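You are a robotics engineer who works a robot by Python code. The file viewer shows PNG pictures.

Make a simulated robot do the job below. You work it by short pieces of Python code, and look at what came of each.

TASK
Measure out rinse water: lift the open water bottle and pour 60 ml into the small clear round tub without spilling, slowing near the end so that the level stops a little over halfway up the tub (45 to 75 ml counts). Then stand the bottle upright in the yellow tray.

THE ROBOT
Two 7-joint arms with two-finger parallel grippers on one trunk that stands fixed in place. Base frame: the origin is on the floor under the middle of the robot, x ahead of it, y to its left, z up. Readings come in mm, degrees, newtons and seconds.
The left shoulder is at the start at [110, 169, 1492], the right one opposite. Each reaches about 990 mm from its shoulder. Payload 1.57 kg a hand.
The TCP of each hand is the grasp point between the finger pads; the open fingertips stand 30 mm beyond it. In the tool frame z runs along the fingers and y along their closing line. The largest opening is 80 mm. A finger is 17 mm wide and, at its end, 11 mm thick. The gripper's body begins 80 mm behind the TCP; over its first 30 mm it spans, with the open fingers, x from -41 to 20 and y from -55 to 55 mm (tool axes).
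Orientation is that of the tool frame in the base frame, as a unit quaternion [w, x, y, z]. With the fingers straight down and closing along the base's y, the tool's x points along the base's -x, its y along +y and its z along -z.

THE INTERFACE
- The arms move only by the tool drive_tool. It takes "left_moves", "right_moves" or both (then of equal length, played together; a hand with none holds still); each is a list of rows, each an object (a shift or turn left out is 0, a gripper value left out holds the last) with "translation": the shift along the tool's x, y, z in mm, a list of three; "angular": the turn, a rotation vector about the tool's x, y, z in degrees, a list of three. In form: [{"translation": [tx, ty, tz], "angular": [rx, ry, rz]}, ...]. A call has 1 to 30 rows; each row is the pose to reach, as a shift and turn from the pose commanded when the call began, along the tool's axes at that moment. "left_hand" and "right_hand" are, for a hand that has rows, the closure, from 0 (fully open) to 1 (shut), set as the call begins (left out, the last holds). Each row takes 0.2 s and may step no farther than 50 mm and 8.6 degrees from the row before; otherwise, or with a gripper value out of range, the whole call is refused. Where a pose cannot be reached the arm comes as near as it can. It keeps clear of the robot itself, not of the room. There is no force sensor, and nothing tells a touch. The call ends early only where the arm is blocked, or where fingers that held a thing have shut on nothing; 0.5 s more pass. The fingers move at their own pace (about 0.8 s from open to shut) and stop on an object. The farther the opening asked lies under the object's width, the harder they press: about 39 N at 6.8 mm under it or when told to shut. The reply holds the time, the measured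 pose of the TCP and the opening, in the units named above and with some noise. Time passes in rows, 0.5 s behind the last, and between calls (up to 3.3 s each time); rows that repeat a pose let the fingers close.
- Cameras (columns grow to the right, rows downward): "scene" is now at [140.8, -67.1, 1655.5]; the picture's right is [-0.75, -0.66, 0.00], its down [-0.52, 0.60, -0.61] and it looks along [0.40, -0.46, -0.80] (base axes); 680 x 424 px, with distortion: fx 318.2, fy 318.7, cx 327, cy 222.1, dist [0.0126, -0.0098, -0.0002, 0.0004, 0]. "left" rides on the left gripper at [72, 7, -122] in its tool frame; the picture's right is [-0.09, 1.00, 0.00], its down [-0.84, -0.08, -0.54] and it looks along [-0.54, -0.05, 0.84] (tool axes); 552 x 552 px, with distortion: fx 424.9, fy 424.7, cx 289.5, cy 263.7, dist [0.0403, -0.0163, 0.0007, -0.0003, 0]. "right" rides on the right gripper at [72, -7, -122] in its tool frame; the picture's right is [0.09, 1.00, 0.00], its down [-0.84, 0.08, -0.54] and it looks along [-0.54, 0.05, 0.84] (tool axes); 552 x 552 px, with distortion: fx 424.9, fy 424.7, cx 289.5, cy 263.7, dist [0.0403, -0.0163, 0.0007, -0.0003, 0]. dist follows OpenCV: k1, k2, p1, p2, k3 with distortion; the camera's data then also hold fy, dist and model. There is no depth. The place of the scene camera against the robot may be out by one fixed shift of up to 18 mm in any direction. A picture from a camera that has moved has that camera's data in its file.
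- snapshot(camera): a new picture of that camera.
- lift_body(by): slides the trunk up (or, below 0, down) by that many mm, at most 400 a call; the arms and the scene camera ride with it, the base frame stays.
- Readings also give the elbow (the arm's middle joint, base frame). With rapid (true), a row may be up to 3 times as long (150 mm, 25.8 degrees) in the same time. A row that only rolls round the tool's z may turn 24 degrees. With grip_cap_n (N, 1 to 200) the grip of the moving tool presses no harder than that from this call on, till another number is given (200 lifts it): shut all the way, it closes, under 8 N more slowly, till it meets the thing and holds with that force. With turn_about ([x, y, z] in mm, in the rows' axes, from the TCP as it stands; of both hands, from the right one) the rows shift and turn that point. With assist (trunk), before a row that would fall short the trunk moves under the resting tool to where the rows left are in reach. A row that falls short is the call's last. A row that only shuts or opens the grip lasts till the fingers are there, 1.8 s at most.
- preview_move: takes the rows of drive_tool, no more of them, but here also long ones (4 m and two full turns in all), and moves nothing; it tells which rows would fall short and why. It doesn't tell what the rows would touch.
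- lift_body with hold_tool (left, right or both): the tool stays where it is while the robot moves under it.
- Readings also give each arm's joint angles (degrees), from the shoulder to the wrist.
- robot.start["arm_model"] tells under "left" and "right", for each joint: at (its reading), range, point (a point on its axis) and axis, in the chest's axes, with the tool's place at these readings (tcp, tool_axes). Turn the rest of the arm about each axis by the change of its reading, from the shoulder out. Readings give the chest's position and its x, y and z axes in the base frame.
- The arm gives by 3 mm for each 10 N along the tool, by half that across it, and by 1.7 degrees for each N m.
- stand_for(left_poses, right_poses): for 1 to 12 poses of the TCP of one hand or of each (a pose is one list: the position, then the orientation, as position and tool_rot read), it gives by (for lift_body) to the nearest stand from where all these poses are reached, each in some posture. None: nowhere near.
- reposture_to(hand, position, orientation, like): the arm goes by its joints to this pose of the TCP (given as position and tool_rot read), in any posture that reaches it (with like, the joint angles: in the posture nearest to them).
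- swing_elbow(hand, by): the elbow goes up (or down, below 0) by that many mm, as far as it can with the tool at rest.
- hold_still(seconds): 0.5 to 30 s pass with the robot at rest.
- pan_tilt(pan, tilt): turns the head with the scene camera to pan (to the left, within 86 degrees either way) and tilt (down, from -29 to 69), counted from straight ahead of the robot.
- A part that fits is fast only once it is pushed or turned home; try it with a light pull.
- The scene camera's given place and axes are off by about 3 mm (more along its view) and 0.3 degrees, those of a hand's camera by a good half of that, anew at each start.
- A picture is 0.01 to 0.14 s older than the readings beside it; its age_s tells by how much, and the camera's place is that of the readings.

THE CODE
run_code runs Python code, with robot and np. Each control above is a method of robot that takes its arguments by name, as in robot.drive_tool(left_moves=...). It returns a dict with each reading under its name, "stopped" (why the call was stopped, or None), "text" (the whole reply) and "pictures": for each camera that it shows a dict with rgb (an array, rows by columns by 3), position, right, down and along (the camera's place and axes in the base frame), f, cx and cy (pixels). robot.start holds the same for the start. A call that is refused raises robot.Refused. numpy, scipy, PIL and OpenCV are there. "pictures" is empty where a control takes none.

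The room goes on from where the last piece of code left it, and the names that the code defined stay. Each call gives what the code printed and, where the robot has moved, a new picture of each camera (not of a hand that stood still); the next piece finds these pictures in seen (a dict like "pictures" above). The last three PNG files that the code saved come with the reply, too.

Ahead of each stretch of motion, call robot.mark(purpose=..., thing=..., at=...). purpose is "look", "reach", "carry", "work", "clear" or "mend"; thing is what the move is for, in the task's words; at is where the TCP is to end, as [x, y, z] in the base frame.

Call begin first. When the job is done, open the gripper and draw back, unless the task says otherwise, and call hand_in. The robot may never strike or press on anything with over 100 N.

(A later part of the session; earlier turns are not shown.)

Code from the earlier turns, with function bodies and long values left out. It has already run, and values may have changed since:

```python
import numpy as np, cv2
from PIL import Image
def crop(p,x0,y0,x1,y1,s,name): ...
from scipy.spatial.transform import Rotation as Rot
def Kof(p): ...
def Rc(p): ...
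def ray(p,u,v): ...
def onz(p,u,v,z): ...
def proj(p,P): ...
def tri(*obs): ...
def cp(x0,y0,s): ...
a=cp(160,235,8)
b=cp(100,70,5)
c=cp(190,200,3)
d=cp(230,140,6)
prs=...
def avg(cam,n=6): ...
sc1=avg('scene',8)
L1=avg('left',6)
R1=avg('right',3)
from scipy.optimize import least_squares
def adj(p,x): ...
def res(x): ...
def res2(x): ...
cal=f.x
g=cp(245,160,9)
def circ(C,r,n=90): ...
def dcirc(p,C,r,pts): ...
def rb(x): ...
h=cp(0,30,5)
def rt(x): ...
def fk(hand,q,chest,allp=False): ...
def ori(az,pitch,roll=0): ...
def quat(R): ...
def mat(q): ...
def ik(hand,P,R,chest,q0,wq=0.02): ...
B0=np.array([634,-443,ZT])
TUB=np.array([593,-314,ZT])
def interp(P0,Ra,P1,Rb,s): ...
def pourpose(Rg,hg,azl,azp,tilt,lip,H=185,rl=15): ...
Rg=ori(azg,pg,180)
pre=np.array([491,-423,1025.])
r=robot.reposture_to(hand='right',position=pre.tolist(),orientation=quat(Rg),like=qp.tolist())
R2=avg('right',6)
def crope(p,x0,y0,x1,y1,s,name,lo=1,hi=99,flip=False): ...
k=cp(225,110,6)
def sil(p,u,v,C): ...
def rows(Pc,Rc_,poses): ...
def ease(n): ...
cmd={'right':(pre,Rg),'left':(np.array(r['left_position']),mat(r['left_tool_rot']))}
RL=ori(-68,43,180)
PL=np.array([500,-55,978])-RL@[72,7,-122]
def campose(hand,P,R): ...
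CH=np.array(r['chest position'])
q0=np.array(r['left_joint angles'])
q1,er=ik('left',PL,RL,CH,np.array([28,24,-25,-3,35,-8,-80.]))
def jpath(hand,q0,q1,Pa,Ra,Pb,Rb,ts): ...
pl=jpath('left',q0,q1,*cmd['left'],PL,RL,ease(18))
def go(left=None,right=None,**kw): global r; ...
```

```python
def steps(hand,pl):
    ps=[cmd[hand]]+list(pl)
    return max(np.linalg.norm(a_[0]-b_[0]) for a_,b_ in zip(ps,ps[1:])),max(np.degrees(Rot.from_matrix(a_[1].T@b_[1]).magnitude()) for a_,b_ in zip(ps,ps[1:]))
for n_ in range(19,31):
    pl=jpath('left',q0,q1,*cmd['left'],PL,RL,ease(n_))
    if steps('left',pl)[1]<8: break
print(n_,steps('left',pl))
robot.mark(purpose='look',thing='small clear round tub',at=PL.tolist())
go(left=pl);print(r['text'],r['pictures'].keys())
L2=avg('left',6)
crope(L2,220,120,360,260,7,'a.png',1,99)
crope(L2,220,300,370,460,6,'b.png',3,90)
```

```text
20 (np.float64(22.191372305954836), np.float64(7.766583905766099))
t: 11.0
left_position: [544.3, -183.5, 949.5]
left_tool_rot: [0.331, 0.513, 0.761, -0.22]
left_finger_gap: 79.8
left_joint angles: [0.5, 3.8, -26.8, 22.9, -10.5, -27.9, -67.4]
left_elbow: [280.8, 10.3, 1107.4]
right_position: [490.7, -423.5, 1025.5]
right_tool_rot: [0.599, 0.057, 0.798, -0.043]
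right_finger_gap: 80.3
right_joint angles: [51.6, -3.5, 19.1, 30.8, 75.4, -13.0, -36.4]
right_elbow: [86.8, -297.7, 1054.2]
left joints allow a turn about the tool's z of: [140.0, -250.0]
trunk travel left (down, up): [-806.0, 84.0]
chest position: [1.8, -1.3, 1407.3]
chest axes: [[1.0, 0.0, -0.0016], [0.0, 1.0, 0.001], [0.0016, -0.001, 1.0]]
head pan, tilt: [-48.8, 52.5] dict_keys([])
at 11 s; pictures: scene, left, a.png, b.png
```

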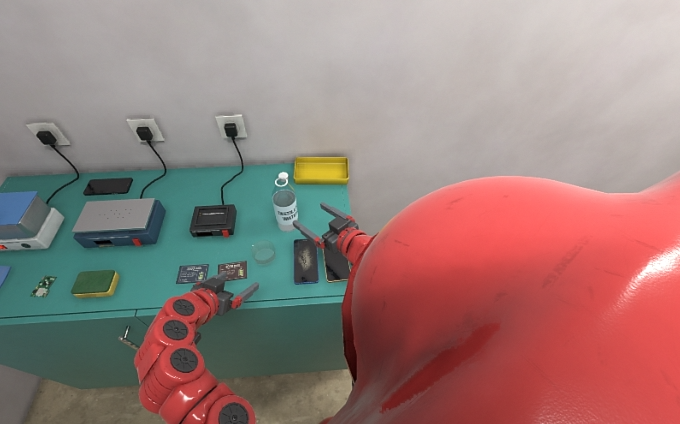

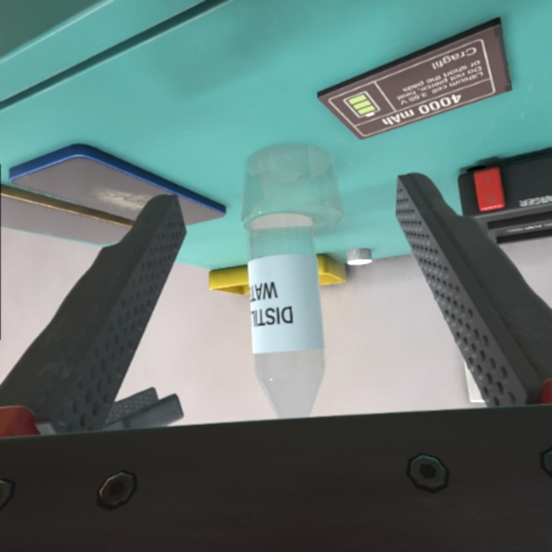

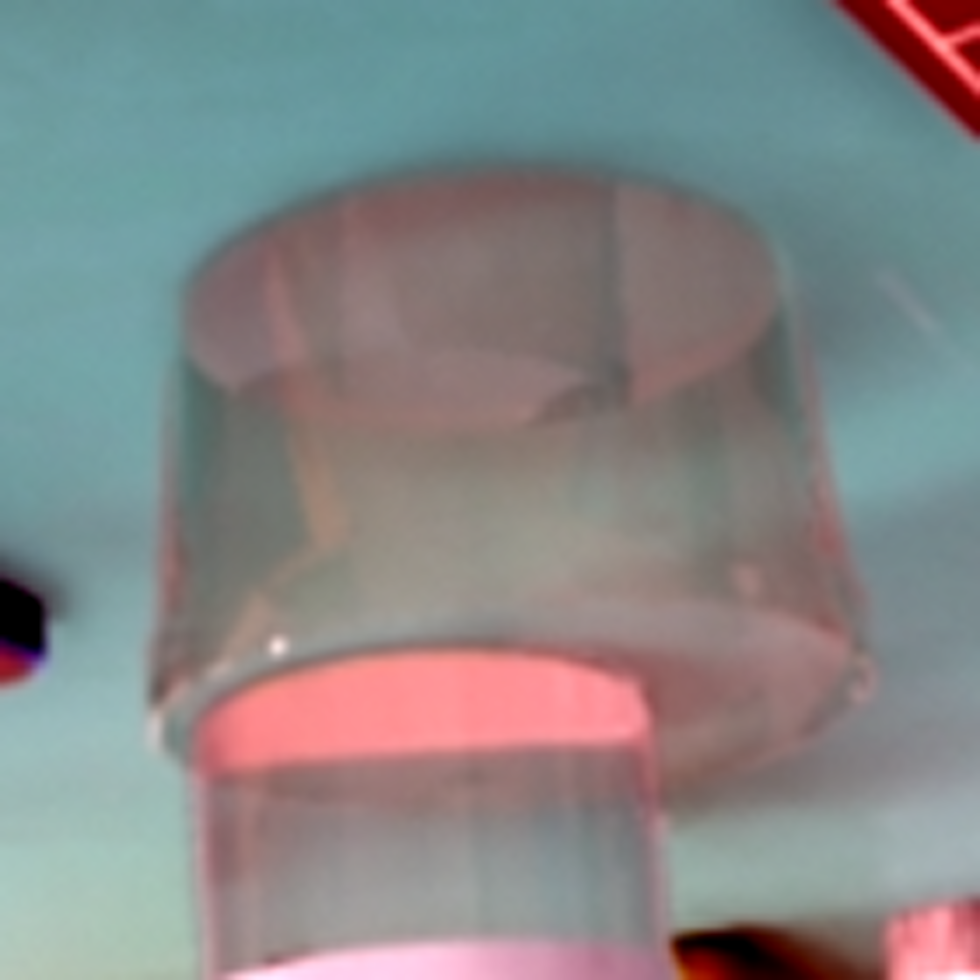

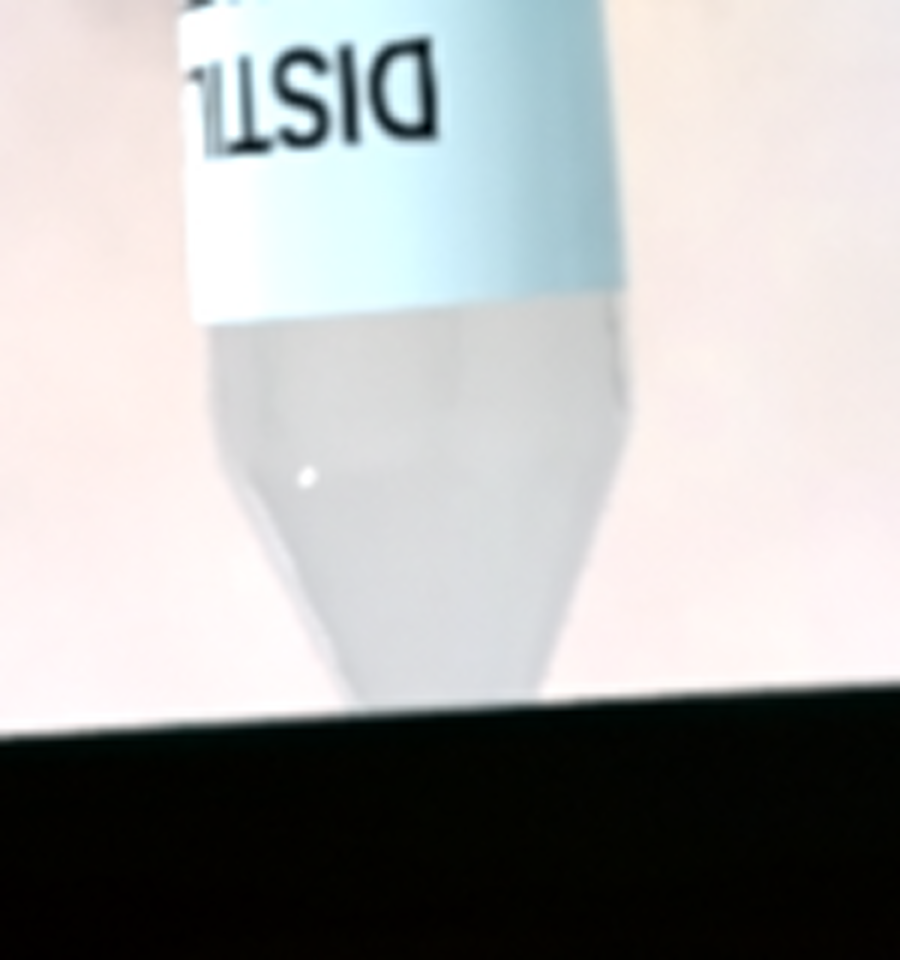

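```python
crop(L2,305,5,525,150,5,'a.png')
crop(L2,195,205,385,365,6,'b.png')
crop(R2,40,0,380,60,4,'c.png')
print(L2['position'])
```

```text
[498.2 -53.8 979.6]
at 11 s; pictures: a.png, b.png, c.png
```

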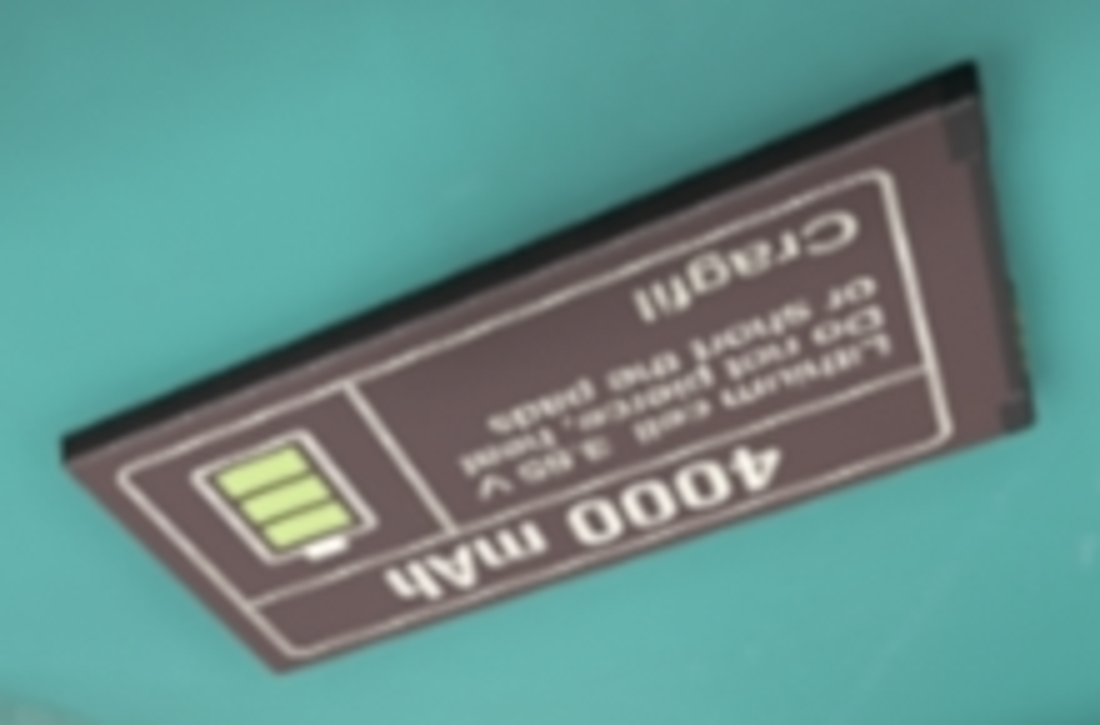

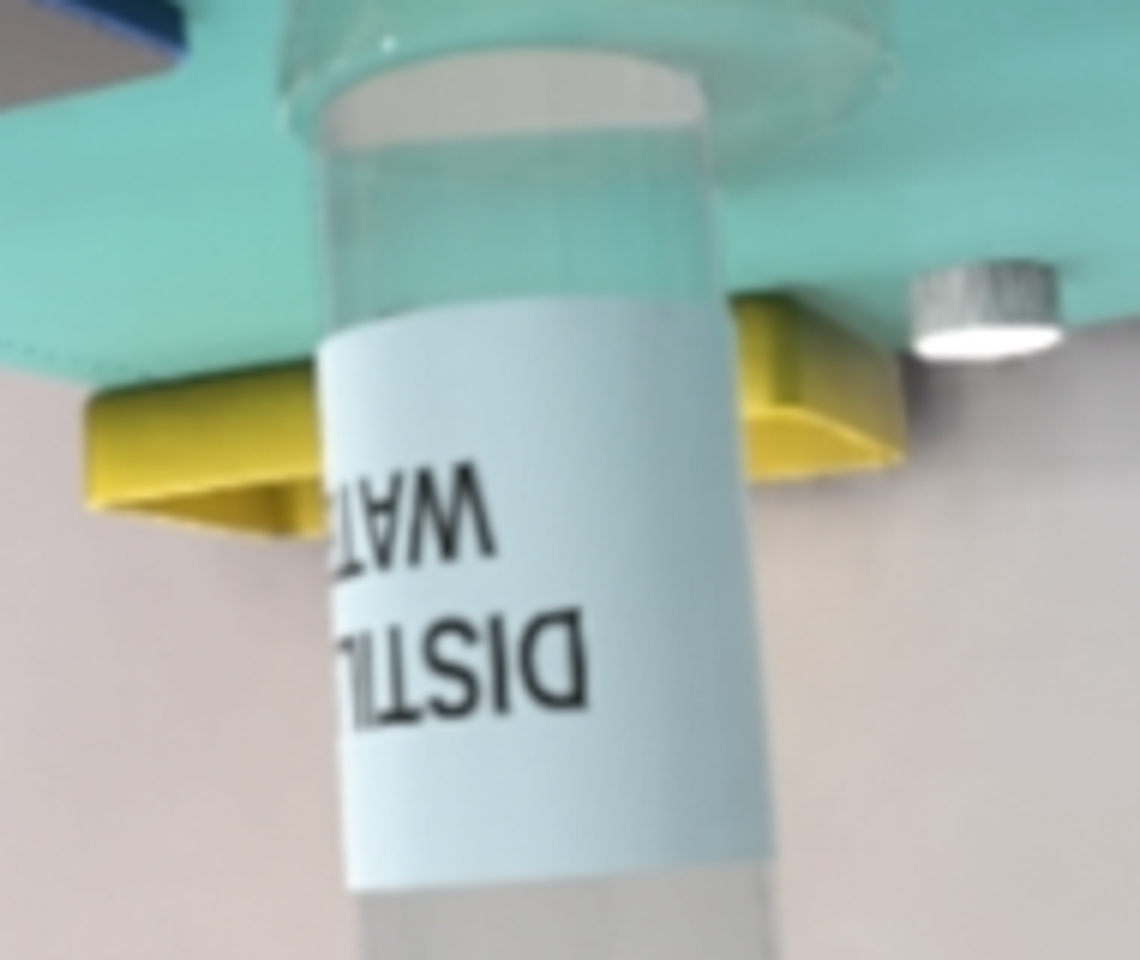

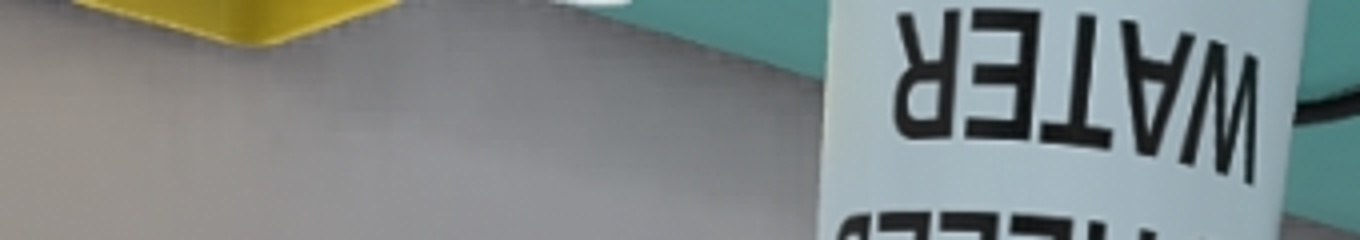

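```python
m1=cp(305,5,5);m2=cp(195,205,6);m3=cp(40,0,4);m4=cp(220,120,7)
bat=[((280,149),(348,380)),((217,279),(452,531)),((110,218),(250,606)),((409,400),(926,370)),((173,226),(327,549)),((60,276),(279,675)),((402,488),(1036,423))]
for A,B in bat: print(tri((L1,*b(*A)),(L2,*m1(*B))))
def adjc(p,x):
    q=dict(p);M=Rc(p);q['position']=np.array(p['position'])+M.T@x[:3]
    q['right'],q['down'],q['along']=Rot.from_rotvec(np.radians(x[3:6])).as_matrix()@M;return q
def dc(p,C,r,pts):
    Q=proj(p,circ(C,r,200));o=[]
    for P in pts:
        A=Q[:-1];D=Q[1:]-A;t=np.clip(((P-A)*D).sum(1)/(D*D).sum(1),0,1);E=P-A-D*t[:,None];n=np.linalg.norm(E,axis=1);i=n.argmin();o.append(n[i]*np.sign(D[i,0]*E[i,1]-D[i,1]*E[i,0]))
    return o
def sl(p,uv,C):
    o,dd=ray(p,*uv);n=np.array([-dd[1],dd[0]])/np.linalg.norm(dd[:2]);return abs((o[:2]-C[:2])@n)
def trayc(x):
    cx,cy,an,la,lb,z=x;an=np.radians(an);w=np.array([np.cos(an),np.sin(an),0]);u=np.array([w[1],-w[0],0])
    return [np.array([cx,cy,z])+i*la*u+j*lb*w for i,j in[(-1,1),(1,1),(1,-1),(-1,-1)]]
def resall(x):
    s=adj(sc1,x[:6]);l1=adjc(L1,x[6:12]);l2=adjc(L2,x[6:12]);r1=adjc(R1,x[12:18]);r2=adjc(R2,x[12:18])
    zt,zb,X,Y,rb_,z1,z2,zr,rr,tx,ty,tr,tz,tr2=x[18:32];o=[]
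    for A,B in prs: o+=list((proj(s,onz(l1,*b(*B),zb))[0]-a(*A))/0.6)
    for A,B in bat: o+=list((proj(l2,onz(l1,*b(*A),zb))[0]-m1(*B))/0.5)
    for T,Bt in[((978,96),(973,59)),((60,460),(62,437))]:
        P=onz(l2,*m1(*T),zb);P[2]=zt;o.append((proj(l2,P)[0]-m1(*Bt))[1]/.7)
    G=lambda f,L:[np.array(f(*P)) for P in L]
    v=[]
    v+=dc(s,[X,Y,zt],rb_-1,G(g,[(302,590),(330,627),(385,644),(440,630),(476,585)]))
    v+=dc(s,[X,Y,z1],rb_,G(g,[(310,570),(375,592),(440,576),(474,535)]))
    v+=dc(s,[X,Y,z2],rb_,G(g,[(250,345),(290,410),(350,423),(420,400),(458,335),(355,263),(280,292)]))
    v+=dc(s,[X,Y,zr],rr+.7,G(g,[(269,198),(325,238),(388,192),(370,225),(285,225),(290,165)]))
    v+=dc(l2,[X,Y,z2],rb_,G(m2,[(560,876)]))+dc(l2,[X,Y,z1],rb_,G(m2,[(530,297)]))+dc(l2,[X,Y,zt+.5],rb_-1,G(m2,[(510,48)]))
    v+=dc(r2,[X,Y,z2],rb_,G(k,[(420,128)]))+dc(r2,[X,Y,zr],rr,G(k,[(212,742),(522,772),(370,792)]))
    C=np.array([X,Y])
    v+=[sl(l2,m2(*P),C)-rb_ for P in[(316,350),(347,880),(733,330),(776,850)]]
    v+=[sl(r2,P,C)-rb_ for P in[k(96,100),k(746,160),m3(828,10),m3(1304,10)]]
    v+=dc(l1,[tx,ty,tz],tr,G(h,[(15,320),(50,230),(170,188),(370,520),(270,565),(140,520),(50,420)]))
    v+=dc(l1,[tx,ty,zt],tr2,G(h,[(270,187),(360,235),(425,320),(448,400),(420,465)]))
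    v+=dc(l2,[tx,ty,zt],tr2,G(m4,[(182,300),(300,200),(490,165),(700,200),(787,275)]))
    v+=dc(l2,[tx,ty,tz],tr,G(m4,[(145,728),(877,683),(700,795),(500,822)]))
    o+=list(np.array(v)/.6)
    T=trayc(x[32:38])
    for P,uv in zip(T,[(395,104),(706,104),(710,227),(385,229)]):o+=list((proj(s,P)[0]-d(*uv))/1)
    for P,uv in zip(T,[(900,459),(280,535),(88,508),(785,410)]):o+=list((proj(l2,P)[0]-m2(*uv))/[2,.7])
    o+=list((proj(r2,T[0])[0]-m3(250,46))/[2,1])+list((proj(r1,T[1])[0]-c(68,632))/2)+list((proj(r1,T[2])[0]-c(270,528))/2)
    o+=list(x[:3]/10)+list(x[3:6]/.3)+list(x[6:9]/1.7)+list(x[9:12]/.2)+list(x[12:15]/1.7)+list(x[15:18]/.2)
    return np.array(o)
x0=np.r_[cal[:6],np.zeros(12),862,867,634,-441,33,893,986,1053,17.5,593,-314,34,900,30,701,-676,-49,92,51,890]
f=least_squares(resall,x0,loss='soft_l1');X=f.x;print(f.cost,len(f.fun));print(X[:18]);print(X[18:]);print(np.sqrt(np.diag(np.linalg.inv(f.jac.T@f.jac)))[18:])
print('cap',tri((adj(sc1,X[:6]),*g(345,135)),(adjc(L2,X[6:12]),*m2(988,342))))
```

```text
(array([ 604.11, -216.37,  858.22]), [np.float64(1.3374684777125507), np.float64(1.3374684777125114)])
(array([ 628.73, -236.73,  859.47]), [np.float64(1.133795384225691), np.float64(1.1337953842256832)])
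(array([ 614.27, -256.  ,  859.27]), [np.float64(0.9347031159006847), np.float64(0.934703115900719)])
(array([ 658.34, -200.79,  860.36]), [np.float64(1.6393527606379643), np.float64(1.6393527606380385)])
(array([ 617.07, -243.15,  859.16]), [np.float64(1.011117782921771), np.float64(1.011117782921752)])
(array([ 625.23, -270.1 ,  859.82]), [np.float64(1.1347491671971957), np.float64(1.1347491671971075)])
(array([ 678.62, -207.24,  859.41]), [np.float64(1.7823391117262495), np.float64(1.7823391117263523)])
40.18987619617828 134
[ 2.41  0.37 11.54  0.46 -0.16 -0.35  1.11  1.15  4.89 -0.26 -0.13 -0.13
 -0.43 -1.29 -0.33  0.01  0.07 -0.11]
[ 861.58  864.01  628.4  -440.09   33.13  887.32  984.9  1051.48   17.22
  593.42 -307.81   33.8   903.46   28.27  698.   -676.91  -49.67   92.48
   51.42  889.14]
[1.52 1.53 1.31 1.59 0.28 1.72 1.62 1.86 0.3  0.92 1.5  0.21 1.6  0.47
 2.19 2.54 0.72 1.05 1.48 1.91]
cap (array([ 784.77, -572.2 ,  875.04]), [np.float64(0.28454651210761034), np.float64(0.28454651210776666)])
at 11 s; pictures: none, as the robot has not moved
```

```python
Pr,Rr=np.array([490.6,-423.3,1025.6]),Rg
for p in(R2,adjc(R2,X[12:18])):
    print(proj(p,[Pr+Rr@v for v in[(8.5,-40,30),(-8.5,-40,30),(8.5,40,30),(-8.5,40,30)]]).round(1).tolist())
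    print([sil(p,*k(*P),np.array([629,-440])) for P in[(96,102),(746,162),(236,880),(478,905)]])
print([sil(L2,*m2(*P),np.array([629,-440])) for P in[(316,350),(347,890),(733,330),(776,858)]])
crop(R2,150,160,450,260,4,'a.png')
B0=np.array([629,-440,860.]);G0=B0+[0,0,96]
def bez(pts,t):
    pts=[np.array(p,float) for p in pts]
    while len(pts)>1: pts=[p*(1-t)+q*t for p,q in zip(pts,pts[1:])]
    return pts[0]
pl=[(bez([pre,G0-75*Rg[:,2],G0],t),Rg) for t in ease(12)]
print(robot.preview_move(right_moves=rows(*cmd['right'],pl))['text'])
```

```text
[[184.8, 179.1], [186.6, 219.7], [394.6, 197.8], [385.0, 236.5]]
[(np.float64(-32.8), np.float64(987.1)), (np.float64(34.0), np.float64(986.9)), (np.float64(-12.7), np.float64(1068.4)), (np.float64(14.7), np.float64(1068.8))]
[[186.6, 182.9], [188.3, 223.1], [395.9, 201.0], [386.4, 239.4]]
[(np.float64(-33.5), np.float64(985.8)), (np.float64(33.2), np.float64(985.8)), (np.float64(-13.6), np.float64(1067.2)), (np.float64(13.8), np.float64(1067.6))]
[(np.float64(-36.5), np.float64(901.3)), (np.float64(-36.3), np.float64(986.8)), (np.float64(31.2), np.float64(902.8)), (np.float64(30.8), np.float64(986.8))]
every row is in reach
at 11 s; pictures: scene, a.png
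```

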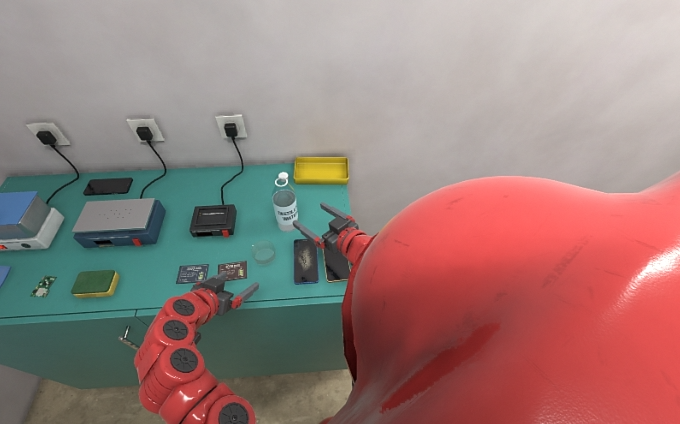

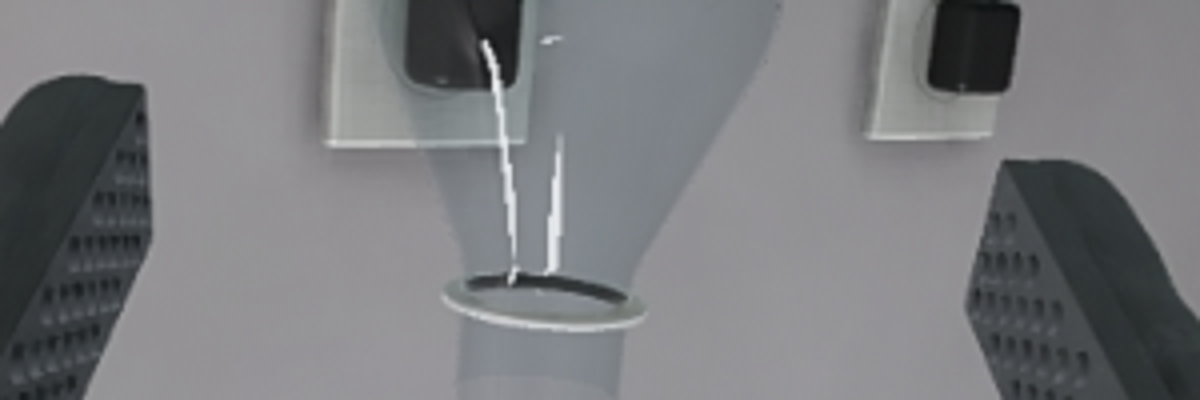

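```python
B0=np.array([628,-440.4,860.]);G0=B0+[0,0,96]
pl=[(bez([pre,G0-75*Rg[:,2],G0],t),Rg) for t in ease(12)]
robot.mark(purpose='reach',thing='water bottle',at=G0.tolist())
go(right=pl);print(r['text'])
```

```text
t: 13.8
left_position: [544.0, -183.6, 949.5]
left_tool_rot: [0.331, 0.513, 0.761, -0.22]
left_finger_gap: 79.8
left_joint angles: [0.4, 3.7, -26.8, 22.9, -10.6, -27.9, -67.4]
left_elbow: [277.1, 4.4, 1111.5]
right_position: [628.7, -440.5, 955.7]
right_tool_rot: [0.599, 0.056, 0.798, -0.041]
right_finger_gap: 80.3
right_joint angles: [28.4, 3.2, 10.3, 20.2, 72.9, -9.7, -55.6]
right_elbow: [217.2, -313.1, 1030.7]
right joints allow a turn about the tool's z of: [280.0, -110.0]
trunk travel left (down, up): [-806.0, 84.0]
chest position: [2.3, -1.4, 1407.3]
chest axes: [[1.0, 0.0, -0.002], [0.0, 1.0, 0.0011], [0.002, -0.0011, 1.0]]
head pan, tilt: [-48.8, 52.5]
at 14 s; pictures: scene, right
```

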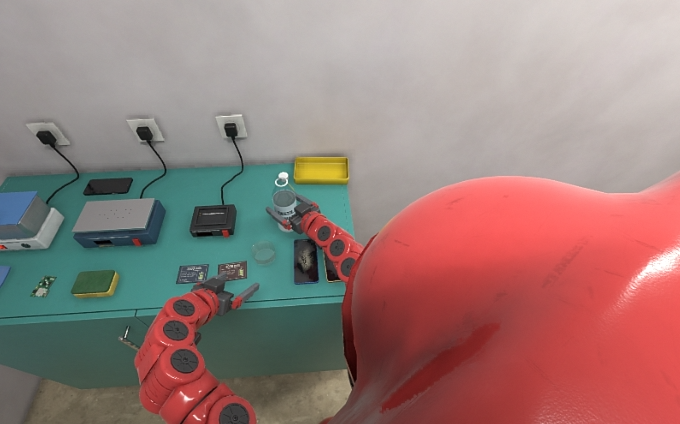

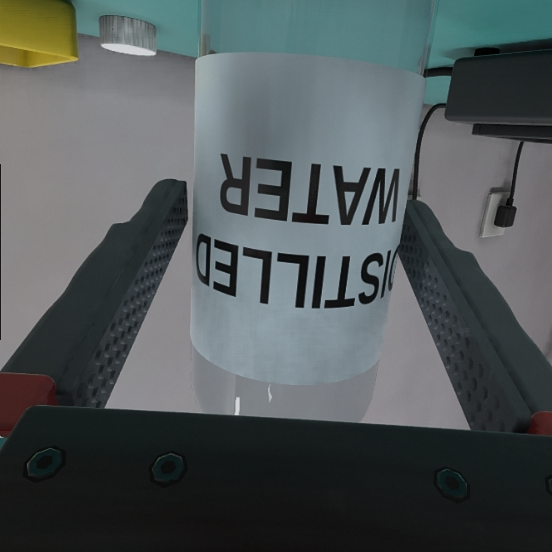

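```python
R3=seen['right']
v=[sil(R3,*P,np.array([628.7,-440.5])) for P in[(195,60),(191,335),(424,78),(382,352)]];print(v)
L3=avg('left',2);crop(L3,130,120,400,400,3,'a.png')
if abs(np.mean([i[0] for i in v]))<2.5:
    go(right=[cmd['right']],right_hand=1,grip_cap_n=25);print(r['text'])
    L4=avg('left',2);crop(L4,130,120,400,400,3,'b.png')
```

```text
[(np.float64(-32.8), np.float64(901.5)), (np.float64(-32.3), np.float64(986.5)), (np.float64(33.3), np.float64(900.8)), (np.float64(34.3), np.float64(985.8))]
t: 14.8
left_position: [544.1, -183.6, 949.4]
left_tool_rot: [0.331, 0.513, 0.761, -0.22]
left_finger_gap: 79.8
left_joint angles: [0.4, 3.7, -26.8, 22.9, -10.6, -27.9, -67.4]
left_elbow: [277.1, 4.4, 1111.5]
right_position: [629.0, -440.0, 955.9]
right_tool_rot: [0.597, 0.056, 0.799, -0.041]
right_finger_gap: 65.2
right_joint angles: [28.2, 3.2, 10.5, 20.3, 72.3, -9.7, -54.6]
right_elbow: [218.9, -313.8, 1029.1]
right joints allow a turn about the tool's z of: [280.0, -110.0]
trunk travel left (down, up): [-806.0, 84.0]
chest position: [3.3, -1.2, 1407.1]
chest axes: [[1.0, 0.0, -0.0021], [0.0, 1.0, 0.001], [0.0021, -0.001, 1.0]]
head pan, tilt: [-48.8, 52.5]
at 15 s; pictures: scene, right, a.png, b.png
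```

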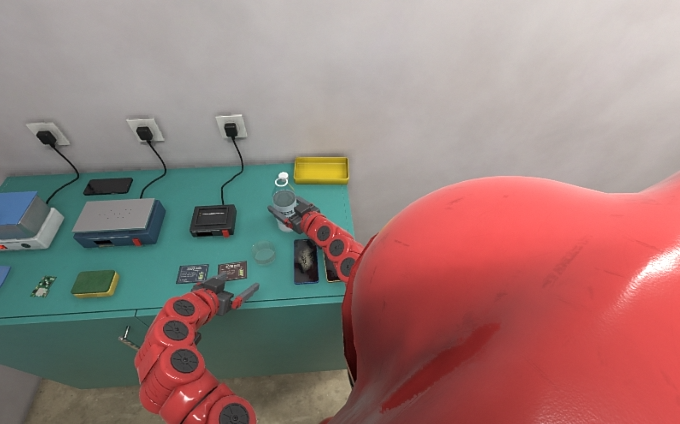

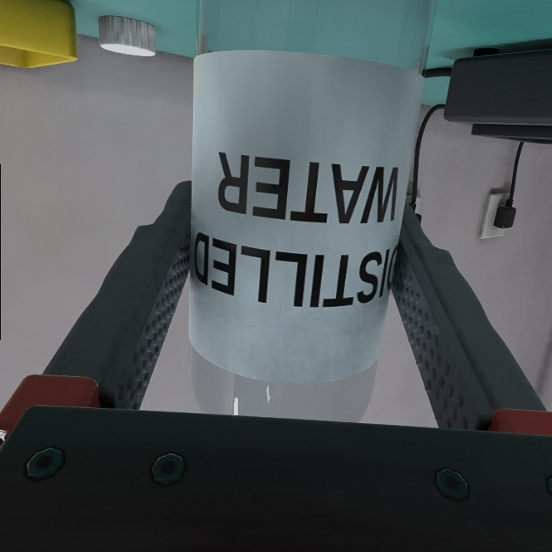

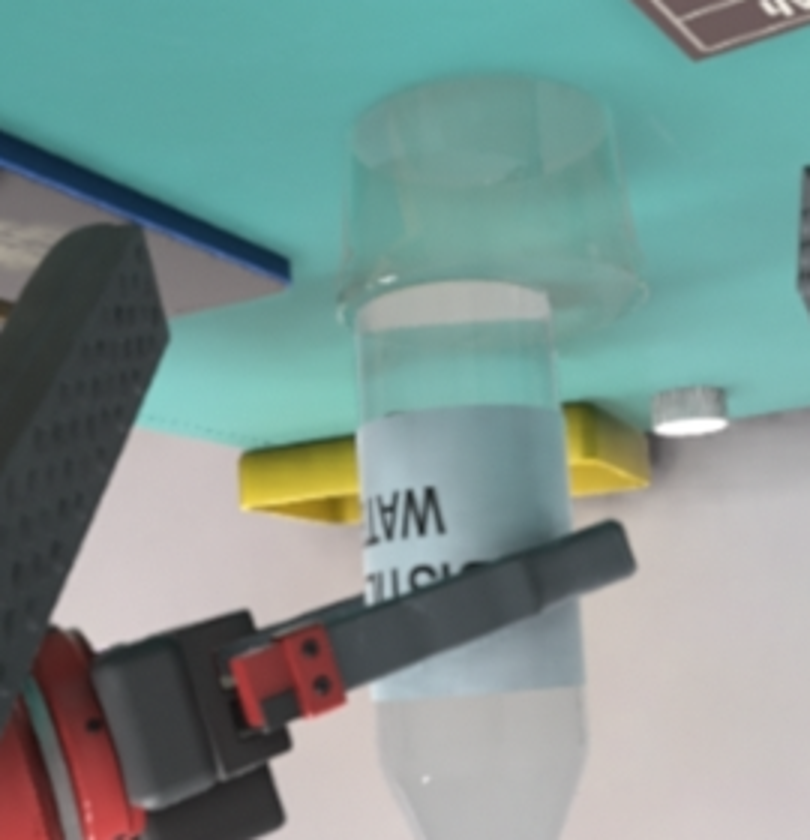

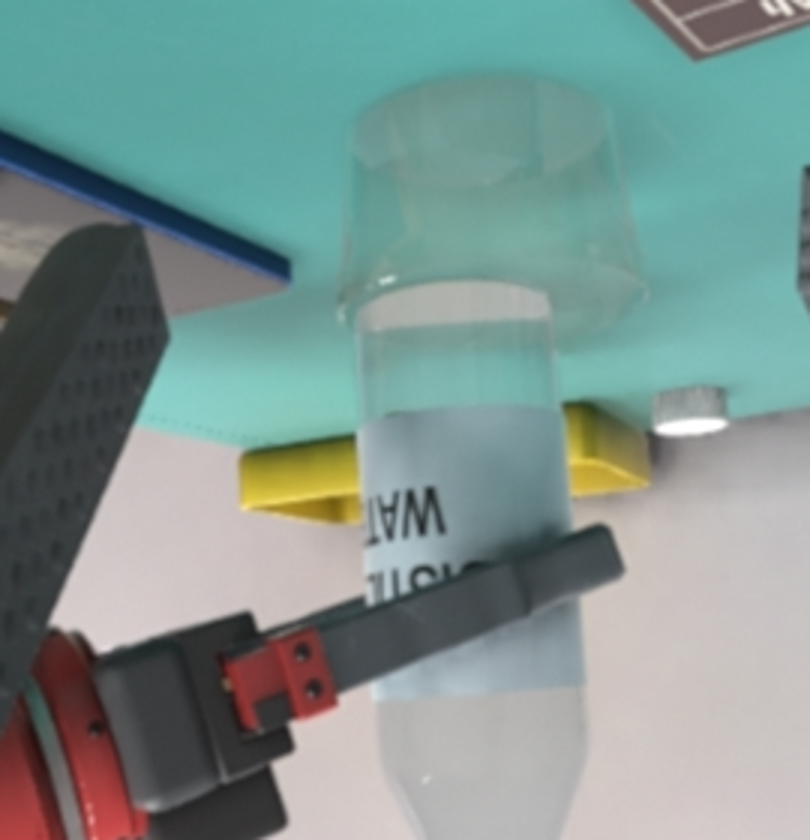

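```python
print([sil(adjc(R2,X[12:18]),*k(*P),B0) for P in[(738,200),(722,310),(700,390),(650,480),(600,560),(550,630),(510,690),(497,730),(478,905)]])
PZ=[1,138,148,157,166,174,181,186,208];PR=[32,32,30.8,26.5,22.5,18,14.5,13,13]
zz=np.arange(1.25,208,.5);rr=np.interp(zz,PZ,PR)
def vol(tilt,head=0):
    t=np.radians(tilt);lev=208*np.cos(t)-13*np.sin(t)+head
    s_=np.clip((lev-zz*np.cos(t))/np.sin(t)/rr,-1,1)
    return (rr**2*(np.pi/2+np.arcsin(s_)+s_*np.sqrt(1-s_**2))).sum()*.5/1000
print([(t,round(vol(t))) for t in range(50,96,2)]);print('label top',np.pi*32**2*124/1000)
TUB=np.array([594,-311,860.]);AZL,AZP=68,80
DP=np.array([np.cos(np.radians(AZP)),np.sin(np.radians(AZP)),0])
def lipH(t):
    t=np.radians(t);a_=16+208*np.cos(t)+20*np.sin(t);b_=68+112*np.cos(t)-13*np.sin(t)
    return 3*np.log(np.exp(a_/3)+np.exp(b_/3)+np.exp(58/3))
def pp(t,back=12,dh=0,side=0): return pourpose(Rg,96,AZL,AZP,t,TUB-back*DP+side*np.array([DP[1],-DP[0],0])+[0,0,lipH(t)+dh],208,13)
def bpt(P,R,v): return P+R@Rg.T@(np.array(v)-[0,0,96])
def bring(P,R,z,r_): return np.array([bpt(P,R,v) for v in circ([0,0,z],r_,40)])
def clear(P,R):
    base=bring(P,R,0,33);hand=np.array([P+R@v for v in[(8,-44,30),(8,44,30),(8,50,0),(8,-50,0),(20,55,-80),(20,-55,-80),(95,-7,-122),(0,60,-130),(0,-60,-130)]])
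    al=np.vstack([bring(P,R,z,r_+1) for z,r_ in zip(zz[::20],rr[::20])]+[hand])
    dr=np.maximum(np.linalg.norm(al[:,:2]-TUB[:2],axis=1)-34,0);dz=np.maximum(al[:,2]-902,0)
    return round(base[:,2].min()-860),round(hand[:,2].min()-860),round(np.hypot(dr,dz).min())
for t in(55,60,65,70,75,80,85,90):print(t,round(lipH(t)),pp(t)[0].round(),clear(*pp(t)))
P1,R1_=pp(58)
def liftpath(n):
    out=[]
    for t in ease(n):
        u=np.clip((t-.12)/.88,0,1);u=u*u*(2-u)
        out.append((bez([G0,G0+[0,0,55],P1+[8,-8,35],P1],t),interp(G0,Rg,P1,R1_,u)[1]))
    return out
pl=liftpath(24);print([clear(*p) for p in pl],steps('right',pl))
print(robot.preview_move(right_moves=rows(*cmd['right'],pl+[pp(t) for t in(65,72,79,86,92)]))['text'])
```

```text
[(np.float64(33.3), np.float64(989.5)), (np.float64(33.1), np.float64(1000.5)), (np.float64(31.8), np.float64(1008.7)), (np.float64(27.8), np.float64(1018.5)), (np.float64(23.5), np.float64(1027.5)), (np.float64(18.9), np.float64(1035.6)), (np.float64(15.3), np.float64(1042.6)), (np.float64(14.3), np.float64(1047.2)), (np.float64(14.2), np.float64(1067.3))]
[(50, 534), (52, 533), (54, 531), (56, 528), (58, 525), (60, 521), (62, 515), (64, 509), (66, 501), (68, 492), (70, 480), (72, 466), (74, 448), (76, 424), (78, 392), (80, 352), (82, 308), (84, 262), (86, 216), (88, 170), (90, 127), (92, 87), (94, 52)]
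label top 398.90686878221754
55 152 [ 575. -421.  958.] (16, 49, 57)
60 137 [ 574. -425.  953.] (16, 42, 52)
65 122 [ 573. -428.  946.] (16, 35, 46)
70 106 [ 573. -431.  940.] (16, 28, 38)
75 90 [ 573. -433.  933.] (17, 22, 31)
80 76 [ 572. -434.  929.] (20, 18, 24)
85 65 [ 572. -434.  928.] (27, 18, 19)
90 59 [ 572. -433.  932.] (39, 23, 15)
[(1, 39, 67), (3, 41, 67), (7, 45, 67), (11, 49, 67), (16, 54, 66), (20, 59, 66), (24, 64, 66), (27, 68, 67), (29, 72, 69), (29, 76, 71), (29, 80, 75), (28, 83, 78), (26, 86, 75), (25, 89, 71), (23, 83, 67), (22, 76, 64), (21, 70, 62), (20, 64, 61), (19, 58, 61), (18, 54, 61), (17, 50, 60), (17, 47, 57), (16, 45, 55), (16, 45, 54)] (np.float64(5.578319943522794), np.float64(5.304262509297695))
every row is in reach
at 15 s; pictures: scene
```

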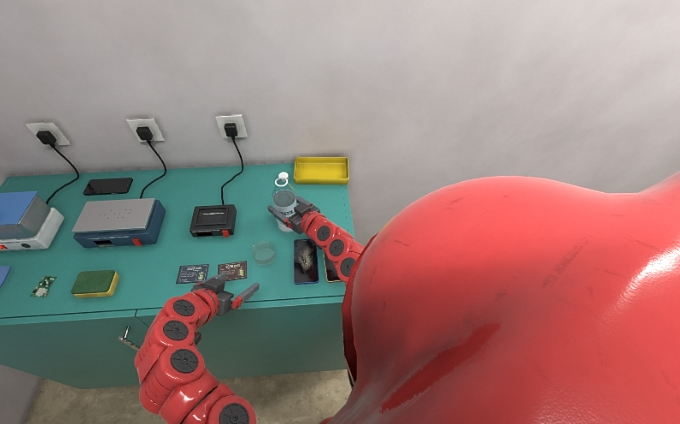

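```python
R4=seen.get('right',None) or robot.snapshot(camera='right')['pictures']['right']
P1,R1_=pp(66,dh=3)
pl=liftpath(24);print(steps('right',pl),min(clear(*p)[0] for p in pl[5:]))
robot.mark(purpose='carry',thing='water bottle',at=P1.tolist())
go(right=pl);print(r['text'])
L5=avg('left',4);sc5=avg('scene',4);R5=avg('right',2)
def cropf(p,x0,y0,x1,y1,s,name):
    Image.fromarray(p['rgb'][y0:y1,x0:x1][::-1,::-1]).resize(((x1-x0)*s,(y1-y0)*s),Image.BICUBIC).save(name)
crop(L5,160,130,380,380,4,'a.png');crop(sc5,235,190,345,280,8,'b.png')
```

```text
(np.float64(5.871636206378549), np.float64(6.007448165628803)) 19
t: 20.1
left_position: [544.3, -183.6, 949.3]
left_tool_rot: [0.331, 0.514, 0.761, -0.22]
left_finger_gap: 79.8
left_joint angles: [0.4, 3.7, -26.8, 22.9, -10.5, -27.9, -67.4]
left_elbow: [280.9, 5.6, 1106.5]
right_position: [573.4, -429.2, 946.9]
right_tool_rot: [0.414, -0.344, 0.737, -0.408]
right_finger_gap: 65.2
right_joint angles: [18.5, -2.0, 17.2, 24.7, 18.4, -6.9, -52.9]
right_elbow: [161.4, -301.4, 1035.4]
right joints allow a turn about the tool's z of: [340.0, -200.0]
trunk travel left (down, up): [-806.0, 84.0]
chest position: [3.6, -1.4, 1407.1]
chest axes: [[1.0, 0.0, -0.0023], [0.0, 1.0, 0.0012], [0.0023, -0.0012, 1.0]]
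head pan, tilt: [-48.8, 52.5]
at 20 s; pictures: scene, right, a.png, b.png
```

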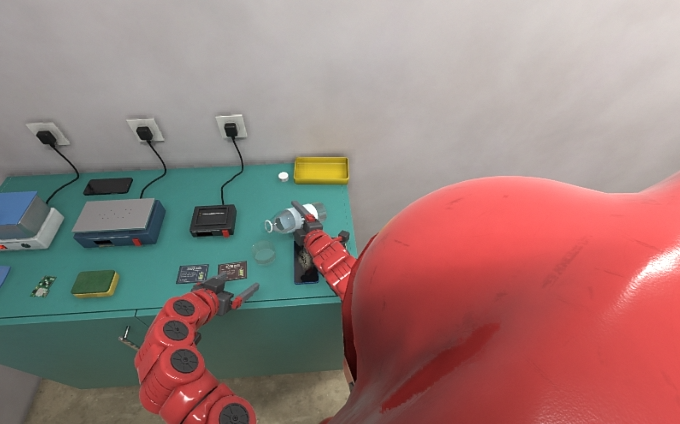

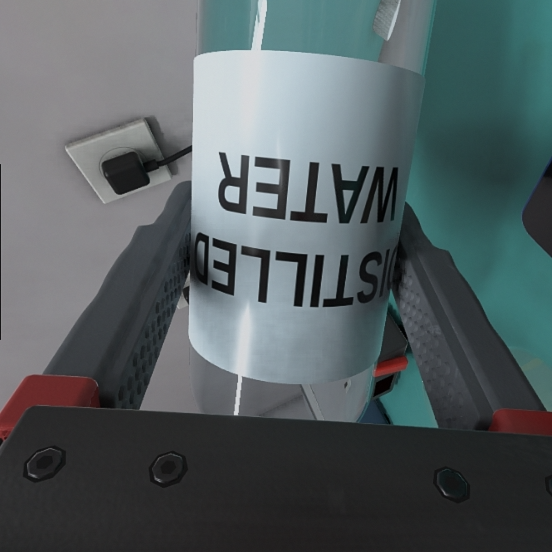

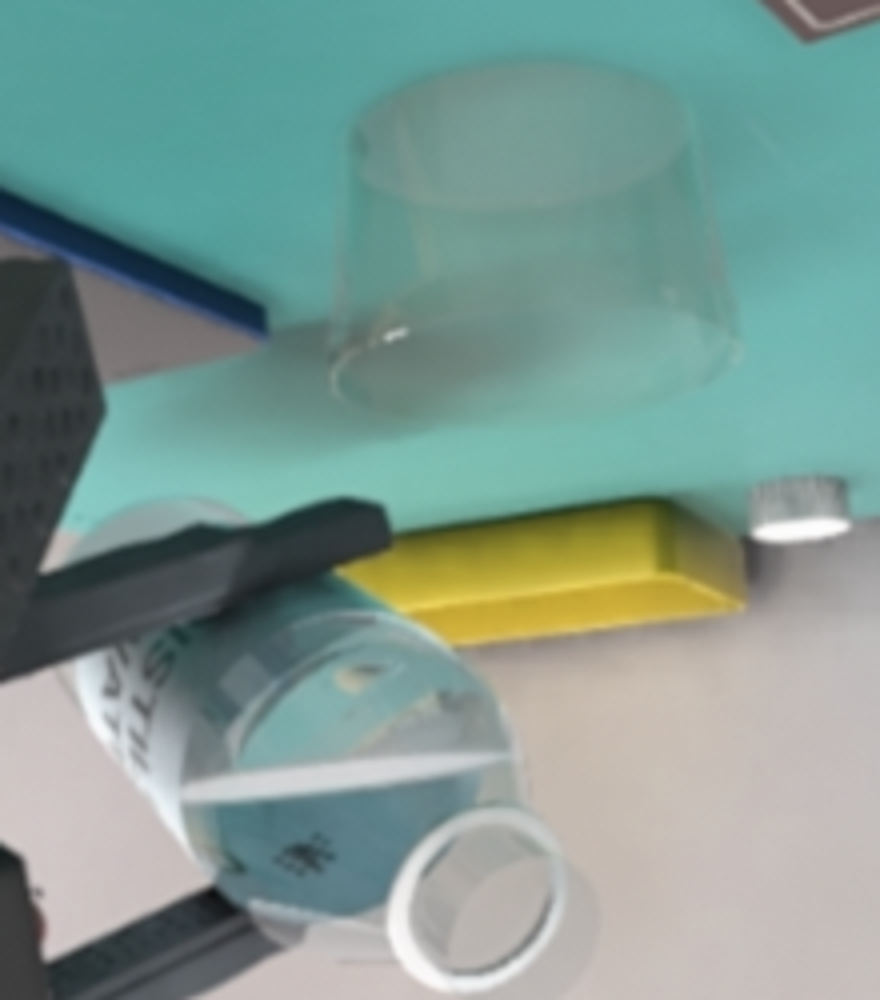

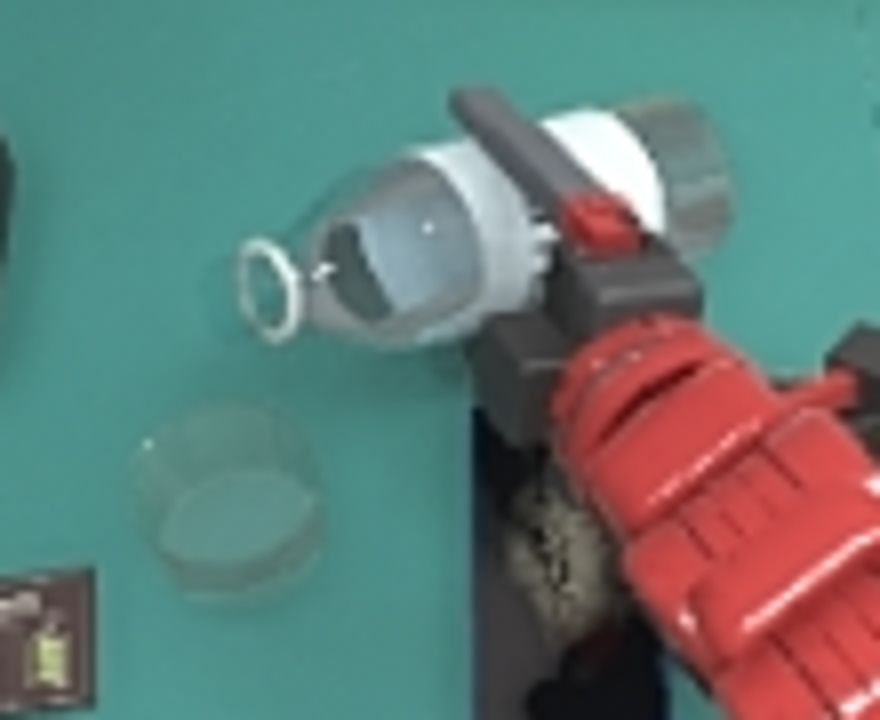

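```python
from PIL import ImageDraw
def overlay(p,pc,x0,y0,x1,y1,s,name,curves):
    im=Image.fromarray(p['rgb'][y0:y1,x0:x1]).resize(((x1-x0)*s,(y1-y0)*s),Image.BICUBIC);D=ImageDraw.Draw(im)
    for cv_ in curves:
        for u,v in proj(pc,cv_):
            X_,Y_=(u-x0+.5)*s,(v-y0+.5)*s;D.ellipse([X_-1,Y_-1,X_+1,Y_+1],fill=(255,0,0))
    im.save(name)
Pm,Rm=np.array(r['right_position']),mat(r['right_tool_rot'])
l5=adjc(L5,X[6:12]);s5=adj(sc5,X[:6])
cur=[bring(Pm,Rm,191.5,17.2),bring(Pm,Rm,208,13.8),bring(Pm,Rm,125,33.2),bring(Pm,Rm,0,32),circ([593.4,-307.8,903.5],33.8,40),circ([593.4,-307.8,861.6],28.3,40)]
overlay(L5,l5,160,130,380,400,4,'a.png',cur);overlay(sc5,s5,235,190,345,280,8,'b.png',cur)
n1=cp(160,130,4)
lip=bring(Pm,Rm,208,13);lip=lip[lip[:,2].argmin()];print('lip',lip)
for P,zb_ in[((182,795),135),((512,757),140),((440,752),175)]: print(sil(l5,*n1(*P),bpt(Pm,Rm,[0,0,zb_])))
print([(h_,round(vol(66,h_))) for h_ in range(-28,-10,2)])
crope(L5,225,135,365,250,7,'c.png',1,99)
```

```text
lip [ 592.79 -323.34  980.54]
(np.float64(-32.7), np.float64(962.5))
(np.float64(30.6), np.float64(959.9))
(np.float64(2.3), np.float64(959.6))
[(-28, 345), (-26, 359), (-24, 373), (-22, 386), (-20, 398), (-18, 411), (-16, 423), (-14, 434), (-12, 445)]
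at 20 s; pictures: a.png, b.png, c.png
```

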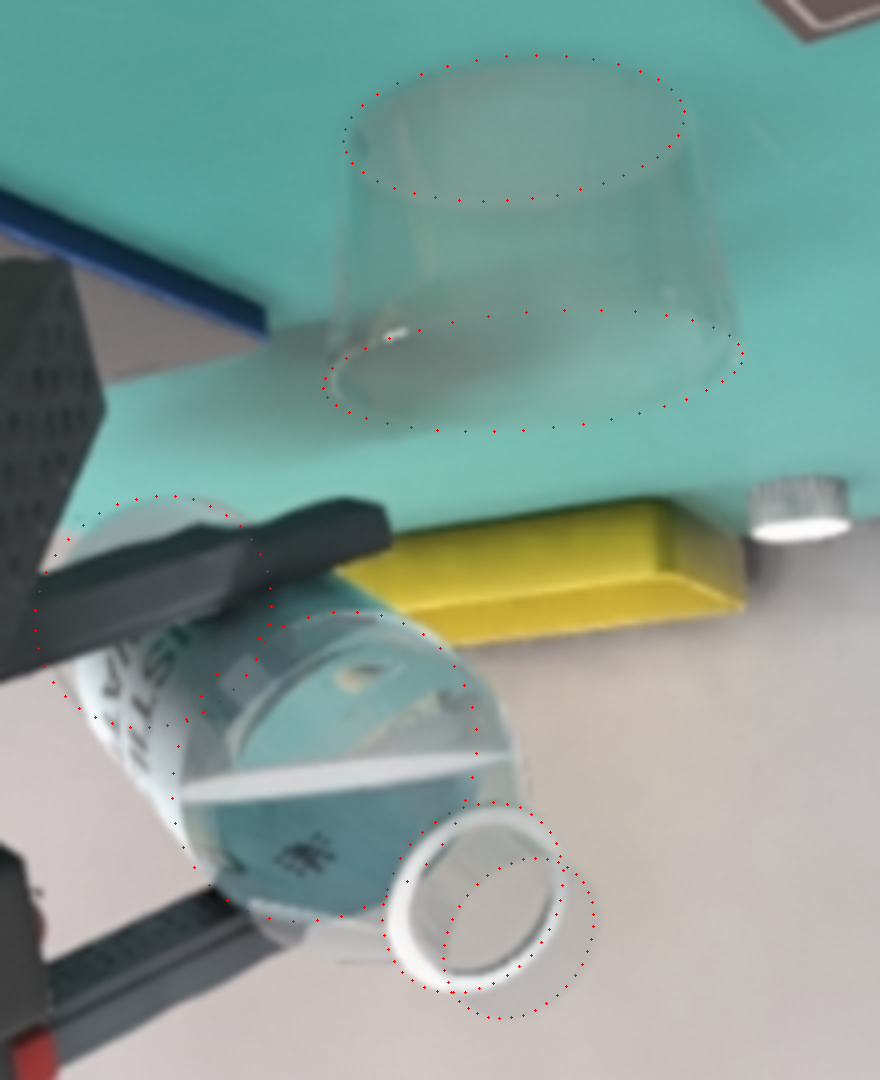

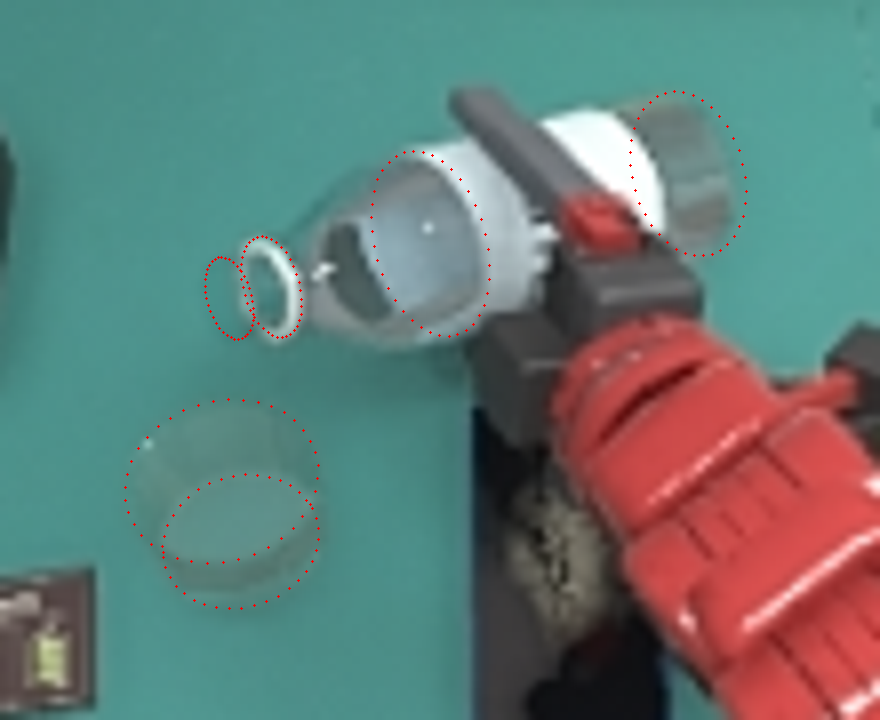

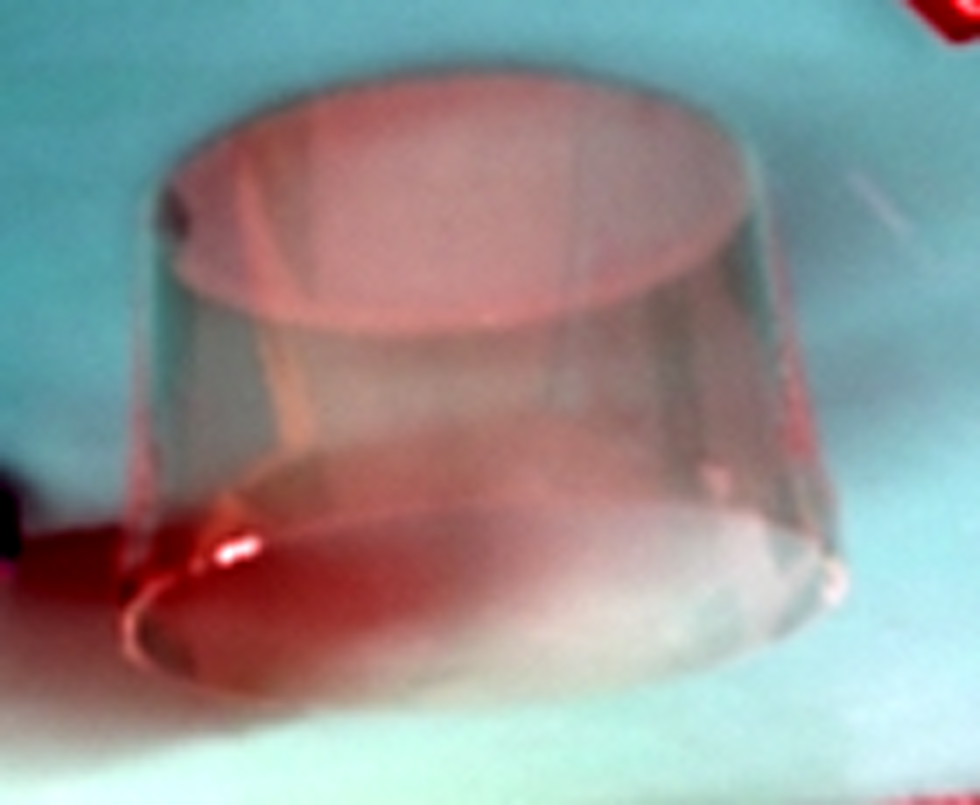

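```python
TUB=np.array([594,-310,860.])
def mtilt(r):
    R=mat(r['right_tool_rot']);return np.degrees(np.arccos((R@Rg.T)[2,2]))
print(mtilt(r))
pl=[pp(66+10*t,back=13-3*t,dh=3-3*t) for t in ease(12)]
robot.mark(purpose='work',thing='water bottle',at=pp(81,10)[0].tolist())
go(right=pl);tilt=76;print(r['t'],mtilt(r),r['right_position'],pl[-1][0],r['chest position'])
L6=avg('left',3)
crop(L6,160,130,380,380,4,'a.png')
```

```text
66.03157741004051
22.7 75.94786767666616 [573.3, -430.1, 931.5] [ 572.85 -429.97  932.12] [3.4, -1.4, 1407.1]
at 23 s; pictures: scene, right, a.png
```

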